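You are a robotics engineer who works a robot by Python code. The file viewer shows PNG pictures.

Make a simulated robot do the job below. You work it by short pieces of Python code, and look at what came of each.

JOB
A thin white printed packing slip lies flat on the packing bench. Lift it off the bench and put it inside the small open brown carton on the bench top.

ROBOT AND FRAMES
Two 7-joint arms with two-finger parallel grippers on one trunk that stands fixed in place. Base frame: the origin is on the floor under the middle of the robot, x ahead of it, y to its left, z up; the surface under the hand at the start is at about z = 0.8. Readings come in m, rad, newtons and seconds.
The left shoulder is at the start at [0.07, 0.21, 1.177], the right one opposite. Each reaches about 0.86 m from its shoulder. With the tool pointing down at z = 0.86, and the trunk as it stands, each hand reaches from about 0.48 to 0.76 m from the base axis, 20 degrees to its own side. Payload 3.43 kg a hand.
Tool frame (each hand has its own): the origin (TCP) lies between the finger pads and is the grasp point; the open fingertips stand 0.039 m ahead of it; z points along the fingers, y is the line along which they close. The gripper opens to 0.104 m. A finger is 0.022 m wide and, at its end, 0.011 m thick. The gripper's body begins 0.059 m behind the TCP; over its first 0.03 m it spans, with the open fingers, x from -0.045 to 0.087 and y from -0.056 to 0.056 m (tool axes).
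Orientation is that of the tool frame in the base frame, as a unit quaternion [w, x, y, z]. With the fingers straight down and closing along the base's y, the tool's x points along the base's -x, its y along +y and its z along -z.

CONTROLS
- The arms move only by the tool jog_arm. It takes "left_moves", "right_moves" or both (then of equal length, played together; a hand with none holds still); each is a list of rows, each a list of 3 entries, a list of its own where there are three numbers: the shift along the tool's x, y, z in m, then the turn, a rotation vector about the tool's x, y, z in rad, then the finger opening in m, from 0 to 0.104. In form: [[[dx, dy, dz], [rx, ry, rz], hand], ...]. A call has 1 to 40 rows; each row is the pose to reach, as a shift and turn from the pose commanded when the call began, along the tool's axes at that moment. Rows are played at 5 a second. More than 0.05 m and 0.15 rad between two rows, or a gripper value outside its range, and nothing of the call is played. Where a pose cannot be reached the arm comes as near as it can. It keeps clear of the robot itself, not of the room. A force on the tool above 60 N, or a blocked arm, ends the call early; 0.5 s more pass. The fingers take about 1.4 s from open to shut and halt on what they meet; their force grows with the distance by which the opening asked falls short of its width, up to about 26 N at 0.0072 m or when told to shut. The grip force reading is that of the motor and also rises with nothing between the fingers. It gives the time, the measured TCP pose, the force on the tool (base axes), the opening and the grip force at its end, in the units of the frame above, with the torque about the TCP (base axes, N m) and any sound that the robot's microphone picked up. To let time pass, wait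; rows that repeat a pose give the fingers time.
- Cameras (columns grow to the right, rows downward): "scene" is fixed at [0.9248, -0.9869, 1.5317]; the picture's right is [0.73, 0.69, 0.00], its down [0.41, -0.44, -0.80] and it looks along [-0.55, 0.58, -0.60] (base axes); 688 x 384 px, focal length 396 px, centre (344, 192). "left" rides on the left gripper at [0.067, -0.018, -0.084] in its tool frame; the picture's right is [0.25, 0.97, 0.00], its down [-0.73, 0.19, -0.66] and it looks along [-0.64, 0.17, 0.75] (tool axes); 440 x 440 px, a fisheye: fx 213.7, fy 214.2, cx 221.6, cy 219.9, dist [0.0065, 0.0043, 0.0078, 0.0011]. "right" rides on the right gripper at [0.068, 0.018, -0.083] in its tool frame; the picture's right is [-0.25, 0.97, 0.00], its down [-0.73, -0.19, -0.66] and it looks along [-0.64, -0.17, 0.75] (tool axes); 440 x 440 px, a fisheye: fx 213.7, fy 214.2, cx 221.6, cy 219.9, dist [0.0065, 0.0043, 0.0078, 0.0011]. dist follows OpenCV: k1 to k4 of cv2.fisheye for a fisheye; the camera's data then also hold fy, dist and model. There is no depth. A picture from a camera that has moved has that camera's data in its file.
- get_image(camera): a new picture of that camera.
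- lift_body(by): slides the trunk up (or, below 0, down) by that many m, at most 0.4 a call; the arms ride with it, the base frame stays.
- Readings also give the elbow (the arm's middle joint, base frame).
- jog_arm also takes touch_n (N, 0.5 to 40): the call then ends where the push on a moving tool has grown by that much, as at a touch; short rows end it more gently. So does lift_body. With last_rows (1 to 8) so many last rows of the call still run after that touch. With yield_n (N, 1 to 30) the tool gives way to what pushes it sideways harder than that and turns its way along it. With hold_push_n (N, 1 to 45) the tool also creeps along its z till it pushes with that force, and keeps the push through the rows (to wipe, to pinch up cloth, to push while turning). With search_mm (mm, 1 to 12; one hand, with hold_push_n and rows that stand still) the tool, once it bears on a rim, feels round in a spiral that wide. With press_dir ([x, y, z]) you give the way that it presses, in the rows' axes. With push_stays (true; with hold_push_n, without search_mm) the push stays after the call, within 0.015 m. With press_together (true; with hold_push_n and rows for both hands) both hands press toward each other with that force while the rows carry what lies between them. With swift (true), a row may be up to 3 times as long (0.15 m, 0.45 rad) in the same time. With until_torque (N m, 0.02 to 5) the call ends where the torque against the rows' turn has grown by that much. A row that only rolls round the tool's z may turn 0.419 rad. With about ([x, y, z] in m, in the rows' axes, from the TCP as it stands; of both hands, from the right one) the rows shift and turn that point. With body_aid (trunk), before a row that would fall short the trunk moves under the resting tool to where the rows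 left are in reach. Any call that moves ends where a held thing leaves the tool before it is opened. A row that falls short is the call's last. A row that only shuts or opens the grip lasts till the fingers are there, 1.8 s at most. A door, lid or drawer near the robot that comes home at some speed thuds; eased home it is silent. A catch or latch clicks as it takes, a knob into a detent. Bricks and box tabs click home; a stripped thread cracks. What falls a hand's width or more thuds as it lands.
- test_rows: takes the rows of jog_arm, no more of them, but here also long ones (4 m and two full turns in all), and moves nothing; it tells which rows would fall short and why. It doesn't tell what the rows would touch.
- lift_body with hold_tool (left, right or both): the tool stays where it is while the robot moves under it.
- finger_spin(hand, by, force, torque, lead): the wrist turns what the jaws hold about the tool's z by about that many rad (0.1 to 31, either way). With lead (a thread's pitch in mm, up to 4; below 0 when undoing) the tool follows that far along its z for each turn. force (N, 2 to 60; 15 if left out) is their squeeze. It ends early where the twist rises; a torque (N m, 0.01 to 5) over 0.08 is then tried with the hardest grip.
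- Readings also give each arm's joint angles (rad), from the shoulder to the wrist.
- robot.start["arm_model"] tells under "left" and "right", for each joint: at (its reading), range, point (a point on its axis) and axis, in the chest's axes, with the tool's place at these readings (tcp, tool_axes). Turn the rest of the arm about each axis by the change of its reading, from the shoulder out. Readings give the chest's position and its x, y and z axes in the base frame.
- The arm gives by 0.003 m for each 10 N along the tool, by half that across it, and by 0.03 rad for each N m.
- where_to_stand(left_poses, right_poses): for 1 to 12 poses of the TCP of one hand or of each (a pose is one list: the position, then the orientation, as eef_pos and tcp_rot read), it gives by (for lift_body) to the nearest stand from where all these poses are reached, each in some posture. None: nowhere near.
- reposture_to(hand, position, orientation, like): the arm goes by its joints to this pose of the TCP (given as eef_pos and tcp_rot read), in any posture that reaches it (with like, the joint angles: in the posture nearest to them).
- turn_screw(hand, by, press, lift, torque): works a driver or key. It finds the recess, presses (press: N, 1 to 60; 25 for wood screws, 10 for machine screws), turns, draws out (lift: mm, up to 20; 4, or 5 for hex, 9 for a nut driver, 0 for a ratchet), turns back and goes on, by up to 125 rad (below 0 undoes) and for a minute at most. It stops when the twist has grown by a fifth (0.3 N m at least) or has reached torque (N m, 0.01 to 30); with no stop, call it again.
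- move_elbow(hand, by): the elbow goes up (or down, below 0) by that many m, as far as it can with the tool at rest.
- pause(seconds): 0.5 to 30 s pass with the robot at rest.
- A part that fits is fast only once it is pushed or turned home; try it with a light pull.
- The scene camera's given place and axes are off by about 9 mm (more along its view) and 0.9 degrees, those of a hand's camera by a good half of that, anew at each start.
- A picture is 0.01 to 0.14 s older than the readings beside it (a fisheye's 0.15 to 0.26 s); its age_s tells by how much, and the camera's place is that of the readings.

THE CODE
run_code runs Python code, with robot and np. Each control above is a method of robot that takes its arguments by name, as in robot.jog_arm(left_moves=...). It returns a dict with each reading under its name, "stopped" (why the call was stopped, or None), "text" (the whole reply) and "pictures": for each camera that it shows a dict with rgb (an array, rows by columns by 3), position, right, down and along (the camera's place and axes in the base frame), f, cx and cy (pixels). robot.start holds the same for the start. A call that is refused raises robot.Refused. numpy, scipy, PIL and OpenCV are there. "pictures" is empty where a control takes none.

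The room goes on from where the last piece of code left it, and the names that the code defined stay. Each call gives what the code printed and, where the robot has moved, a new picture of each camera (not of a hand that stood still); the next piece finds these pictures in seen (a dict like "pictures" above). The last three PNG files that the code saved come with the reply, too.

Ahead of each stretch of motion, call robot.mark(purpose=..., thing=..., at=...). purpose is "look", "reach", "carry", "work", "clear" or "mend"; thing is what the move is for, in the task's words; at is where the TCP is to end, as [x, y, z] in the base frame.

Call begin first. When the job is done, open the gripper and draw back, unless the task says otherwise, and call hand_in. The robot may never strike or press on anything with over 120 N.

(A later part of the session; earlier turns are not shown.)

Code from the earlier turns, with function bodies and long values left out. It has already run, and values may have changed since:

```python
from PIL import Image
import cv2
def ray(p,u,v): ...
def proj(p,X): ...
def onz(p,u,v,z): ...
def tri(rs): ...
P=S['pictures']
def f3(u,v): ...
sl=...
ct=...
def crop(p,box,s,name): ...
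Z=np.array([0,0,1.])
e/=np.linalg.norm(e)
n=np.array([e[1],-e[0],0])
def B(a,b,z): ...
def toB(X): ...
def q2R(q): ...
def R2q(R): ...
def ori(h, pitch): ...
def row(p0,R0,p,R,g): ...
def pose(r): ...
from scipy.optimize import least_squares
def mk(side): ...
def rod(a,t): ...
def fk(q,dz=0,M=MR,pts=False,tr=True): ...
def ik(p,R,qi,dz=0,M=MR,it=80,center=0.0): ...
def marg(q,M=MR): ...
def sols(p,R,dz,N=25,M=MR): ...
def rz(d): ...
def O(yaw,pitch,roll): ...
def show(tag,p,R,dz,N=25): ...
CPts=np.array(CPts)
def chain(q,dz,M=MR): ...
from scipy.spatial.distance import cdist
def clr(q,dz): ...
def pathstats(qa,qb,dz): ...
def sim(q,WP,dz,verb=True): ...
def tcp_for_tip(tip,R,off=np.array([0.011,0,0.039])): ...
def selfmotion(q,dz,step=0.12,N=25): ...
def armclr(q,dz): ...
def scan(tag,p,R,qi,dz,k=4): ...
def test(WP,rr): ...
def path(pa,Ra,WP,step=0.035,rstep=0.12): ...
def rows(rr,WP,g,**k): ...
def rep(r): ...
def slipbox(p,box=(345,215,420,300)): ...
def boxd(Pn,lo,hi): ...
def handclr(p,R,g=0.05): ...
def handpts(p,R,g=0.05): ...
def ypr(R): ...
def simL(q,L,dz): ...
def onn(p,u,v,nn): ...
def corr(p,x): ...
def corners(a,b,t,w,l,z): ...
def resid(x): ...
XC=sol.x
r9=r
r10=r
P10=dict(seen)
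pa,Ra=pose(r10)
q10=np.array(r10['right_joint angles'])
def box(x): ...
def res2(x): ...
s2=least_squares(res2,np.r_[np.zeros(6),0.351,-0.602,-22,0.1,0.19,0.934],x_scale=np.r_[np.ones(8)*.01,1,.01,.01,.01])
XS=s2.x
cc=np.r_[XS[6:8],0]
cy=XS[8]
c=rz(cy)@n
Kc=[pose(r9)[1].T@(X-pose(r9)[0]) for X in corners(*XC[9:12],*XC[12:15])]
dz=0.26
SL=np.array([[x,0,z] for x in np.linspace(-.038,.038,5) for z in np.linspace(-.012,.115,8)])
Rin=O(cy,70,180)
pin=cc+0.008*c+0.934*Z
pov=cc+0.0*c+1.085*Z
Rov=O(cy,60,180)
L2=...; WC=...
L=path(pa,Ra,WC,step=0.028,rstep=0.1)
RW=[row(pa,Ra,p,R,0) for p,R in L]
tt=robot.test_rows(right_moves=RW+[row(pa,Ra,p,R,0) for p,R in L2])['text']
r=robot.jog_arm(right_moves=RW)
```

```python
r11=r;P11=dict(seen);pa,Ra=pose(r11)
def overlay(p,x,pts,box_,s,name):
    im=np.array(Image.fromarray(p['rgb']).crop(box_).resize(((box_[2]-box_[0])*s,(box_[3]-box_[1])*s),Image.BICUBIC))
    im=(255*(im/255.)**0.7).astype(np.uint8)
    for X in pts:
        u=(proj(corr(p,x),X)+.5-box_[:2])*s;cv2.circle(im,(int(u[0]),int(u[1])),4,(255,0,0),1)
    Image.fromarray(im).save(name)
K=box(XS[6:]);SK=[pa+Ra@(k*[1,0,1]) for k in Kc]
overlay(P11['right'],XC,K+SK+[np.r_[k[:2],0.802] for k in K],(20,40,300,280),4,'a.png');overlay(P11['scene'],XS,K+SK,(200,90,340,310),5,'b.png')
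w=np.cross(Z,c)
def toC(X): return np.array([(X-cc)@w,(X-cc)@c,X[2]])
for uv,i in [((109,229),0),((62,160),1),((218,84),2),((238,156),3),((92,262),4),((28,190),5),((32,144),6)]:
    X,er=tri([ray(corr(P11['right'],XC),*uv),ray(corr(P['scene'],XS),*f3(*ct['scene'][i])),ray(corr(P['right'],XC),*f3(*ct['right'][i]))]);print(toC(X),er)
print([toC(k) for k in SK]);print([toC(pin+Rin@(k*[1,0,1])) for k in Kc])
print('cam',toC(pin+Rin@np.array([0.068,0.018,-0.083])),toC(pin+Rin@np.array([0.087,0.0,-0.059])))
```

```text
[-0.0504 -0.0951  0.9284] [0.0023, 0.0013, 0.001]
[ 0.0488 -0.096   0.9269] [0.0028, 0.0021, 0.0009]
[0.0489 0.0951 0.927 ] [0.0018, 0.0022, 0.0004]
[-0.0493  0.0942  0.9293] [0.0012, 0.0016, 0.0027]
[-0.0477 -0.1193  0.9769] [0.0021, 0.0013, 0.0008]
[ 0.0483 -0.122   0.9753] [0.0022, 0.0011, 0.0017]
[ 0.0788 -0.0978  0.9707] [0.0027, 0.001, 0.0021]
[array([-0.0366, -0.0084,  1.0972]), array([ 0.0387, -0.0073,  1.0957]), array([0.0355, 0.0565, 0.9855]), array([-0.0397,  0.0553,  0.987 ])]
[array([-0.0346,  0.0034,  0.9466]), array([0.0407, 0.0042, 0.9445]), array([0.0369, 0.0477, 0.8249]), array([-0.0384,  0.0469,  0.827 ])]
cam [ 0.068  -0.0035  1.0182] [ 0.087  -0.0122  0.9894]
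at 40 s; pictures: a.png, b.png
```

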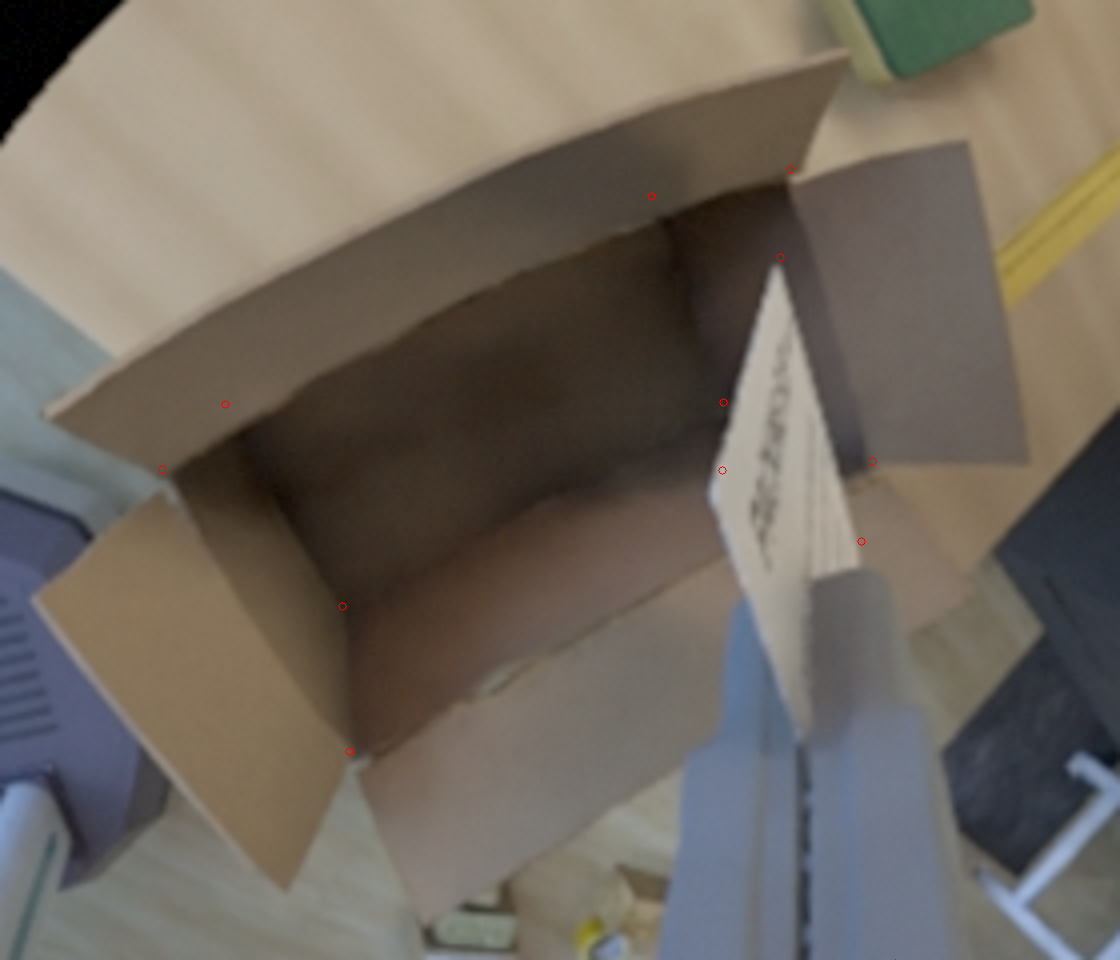

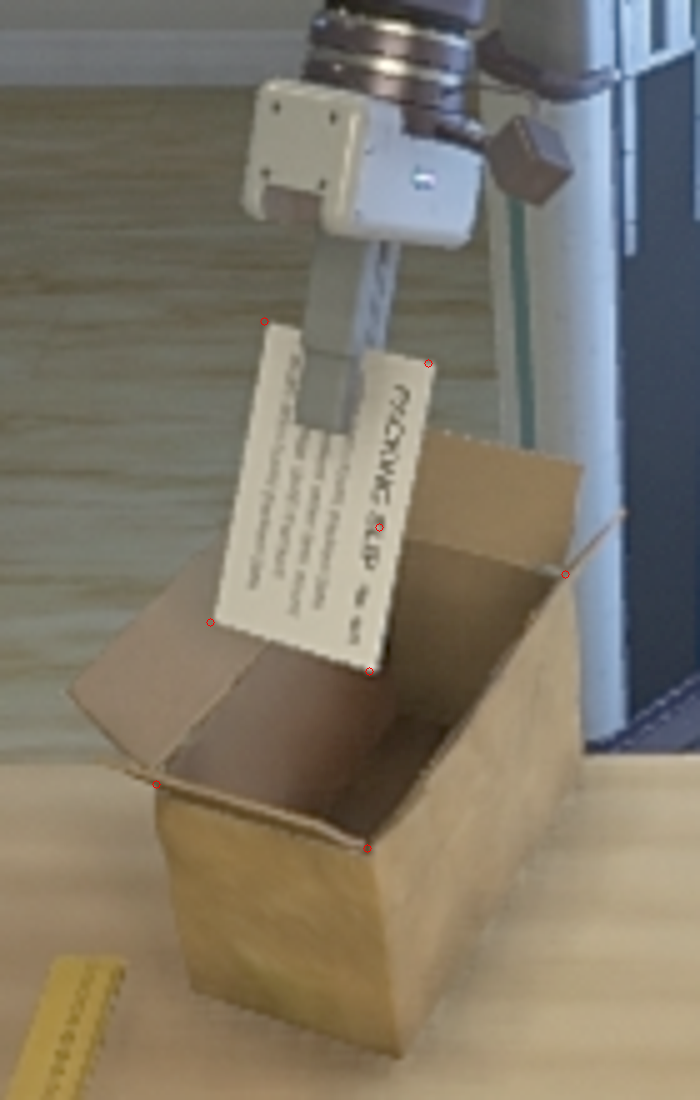

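```python
pin=cc+0.012*c-0.002*w+0.927*Z;Rin=O(cy,69,180)
L2=path(pov,Rov,[(pin,Rin)],step=0.018)
RW=[row(pov,Rov,p,R,0) for p,R in L2]
tt=robot.test_rows(right_moves=RW)['text'];print(tt);assert tt.startswith('every')
robot.mark(purpose="carry",thing="packing slip",at=pin.tolist())
r=robot.jog_arm(right_moves=RW);rep(r);print(ypr(pose(r)[1]),toC(pose(r)[0]))
```

```text
every row is in reach
stopped None t 42.9 tcpB [-0.1808  0.6826  0.926 ] tipB [-0.1733  0.6936  0.9074] 
F [-0.7, 0.7, -1.4] M [0.0, 0.01, -0.01] grip 0.0 20.3 
q [0.881, 0.131, 1.674, 1.372, 0.934, -0.73, 0.019] elbow [0.3341, -0.287, 1.2134] chest [0.0049, -0.0018, 1.4393]
{"right joints allow a turn about the tool's z of": [3.665, -6.283]}
[ -22.   69. -179.] [-0.0042  0.0096  0.926 ]
at 43 s; pictures: scene, right
```

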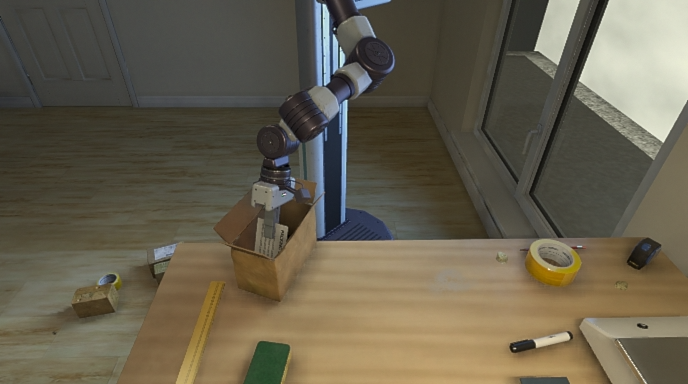

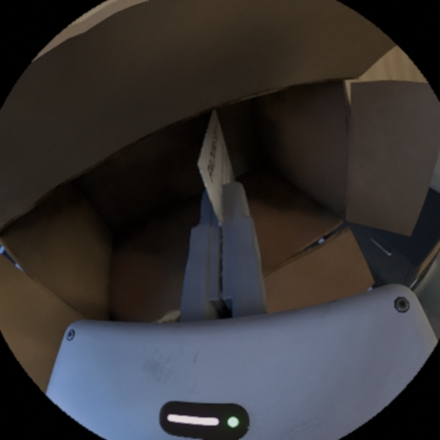

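```python
pa,Ra=pose(r)
d=0.17*Z-0.01*c
robot.mark(purpose="clear",thing="packing slip",at=(pa+d).tolist())
u=np.linspace(0,1,10)[1:];ss=0.3*u+0.7*(3*u**2-2*u**3)
RW=[[[0,0,0],[0,0,0],0.06]]+[[(Rin.T@(d*s)).tolist(),[0,0,0],0.06 if s<0.5 else 0.104] for s in ss]
tt=robot.test_rows(right_moves=RW)['text'];print(tt);assert tt.startswith('every')
r=robot.jog_arm(right_moves=RW);rep(r)
```

```text
every row is in reach
stopped None t 46.2 tcpB [-0.1754  0.675   1.0985] tipB [-0.168   0.6858  1.0798] 
F [-0.4, -0.1, 0.6] M [0.0, 0.0, -0.03] grip 0.1038 0.1 
q [1.372, 0.195, 1.665, 1.799, 1.286, -0.463, -0.724] elbow [0.4045, -0.3106, 1.3655] chest [0.0052, -0.0015, 1.439]
{"right joints allow a turn about the tool's z of": [4.014, -2.269]}
at 46 s; pictures: scene, right
```

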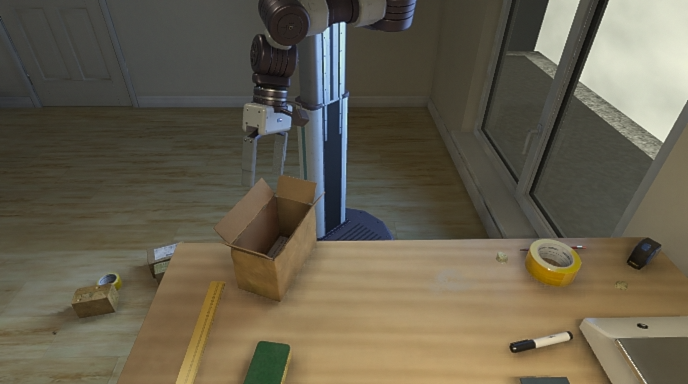

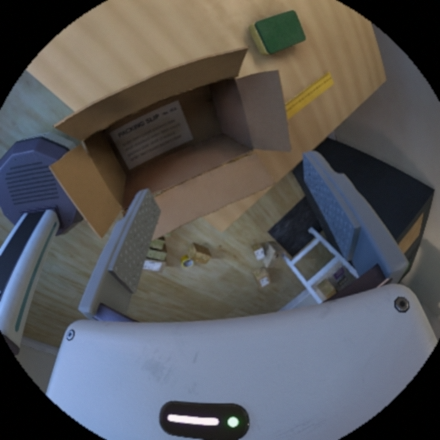

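```python
a=P['scene']['rgb'];b=seen['scene']['rgb']
df=np.clip(np.abs(a.astype(int)-b.astype(int))*3,0,255).astype(np.uint8)
Image.fromarray(df).resize((1376,768)).save('a.png')
overlay(seen['right'],XC,box(XS[6:]),(40,40,300,250),4,'b.png')
```

```text
at 46 s; pictures: a.png, b.png
```

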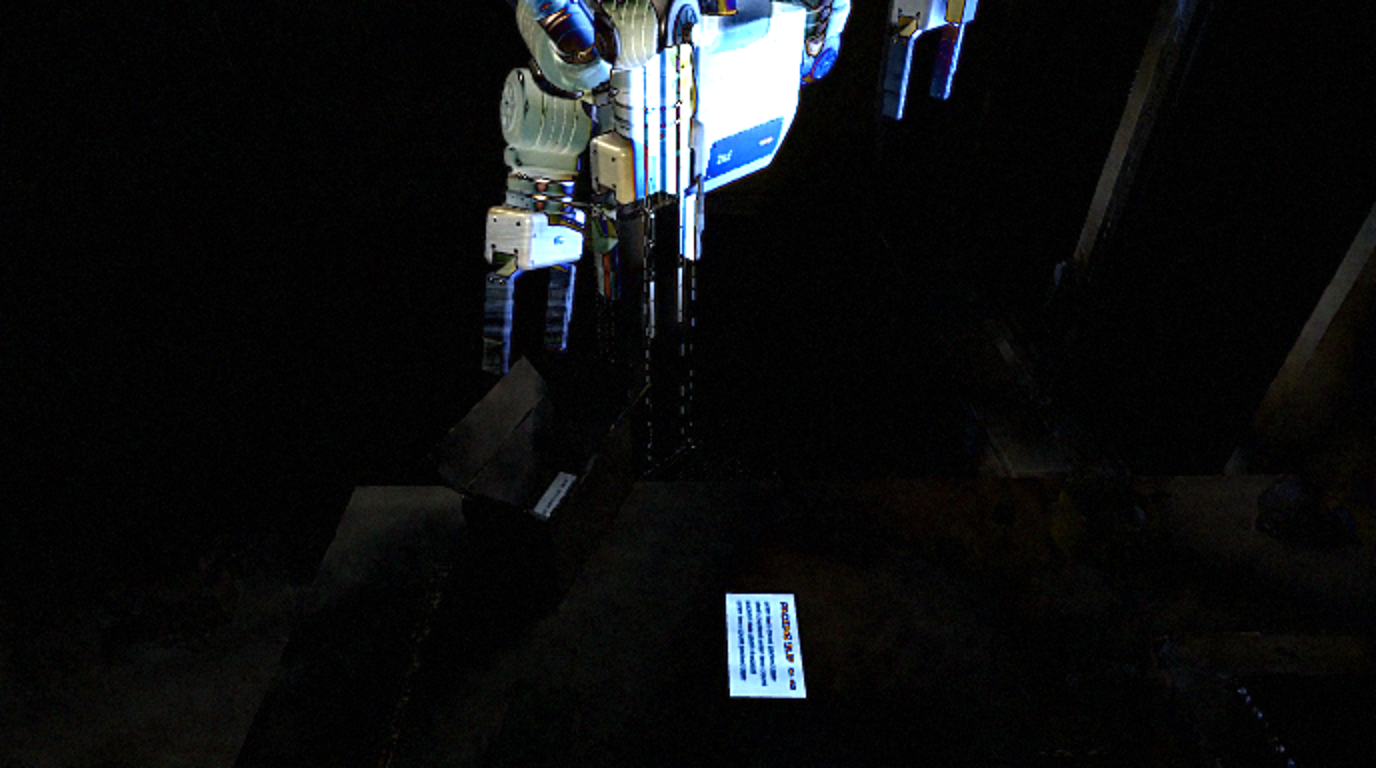

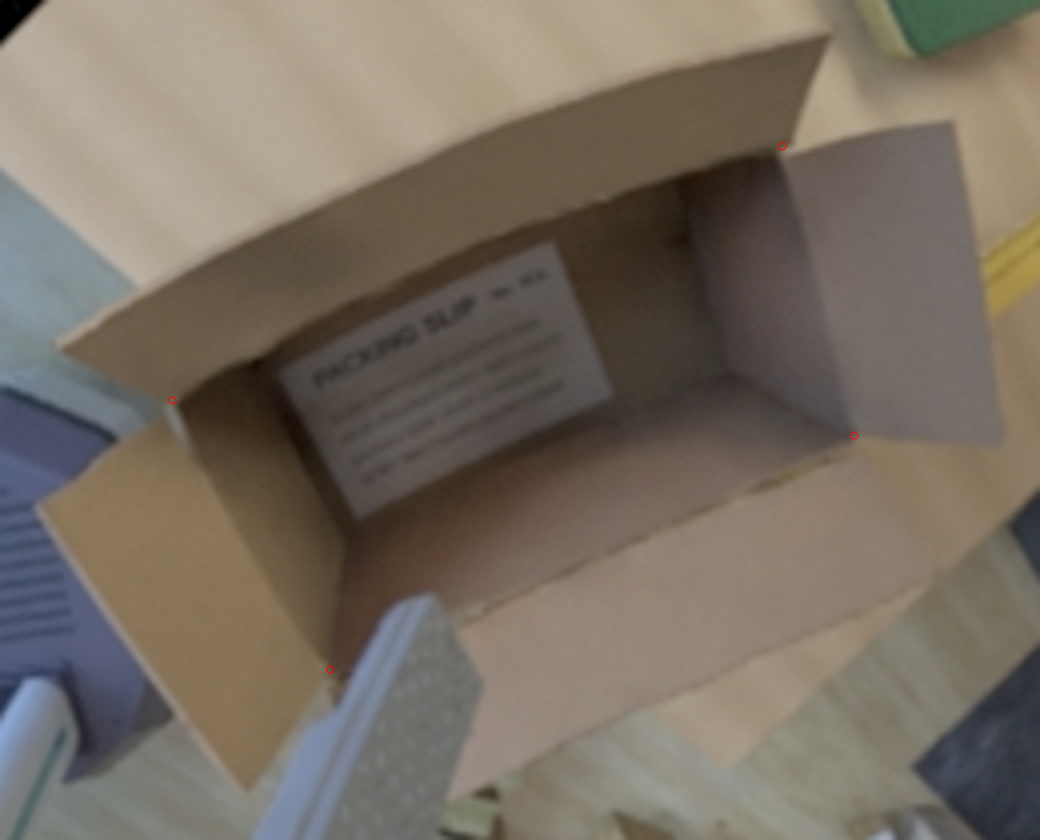

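Request:
hand_in()

```text
Handed in.
```

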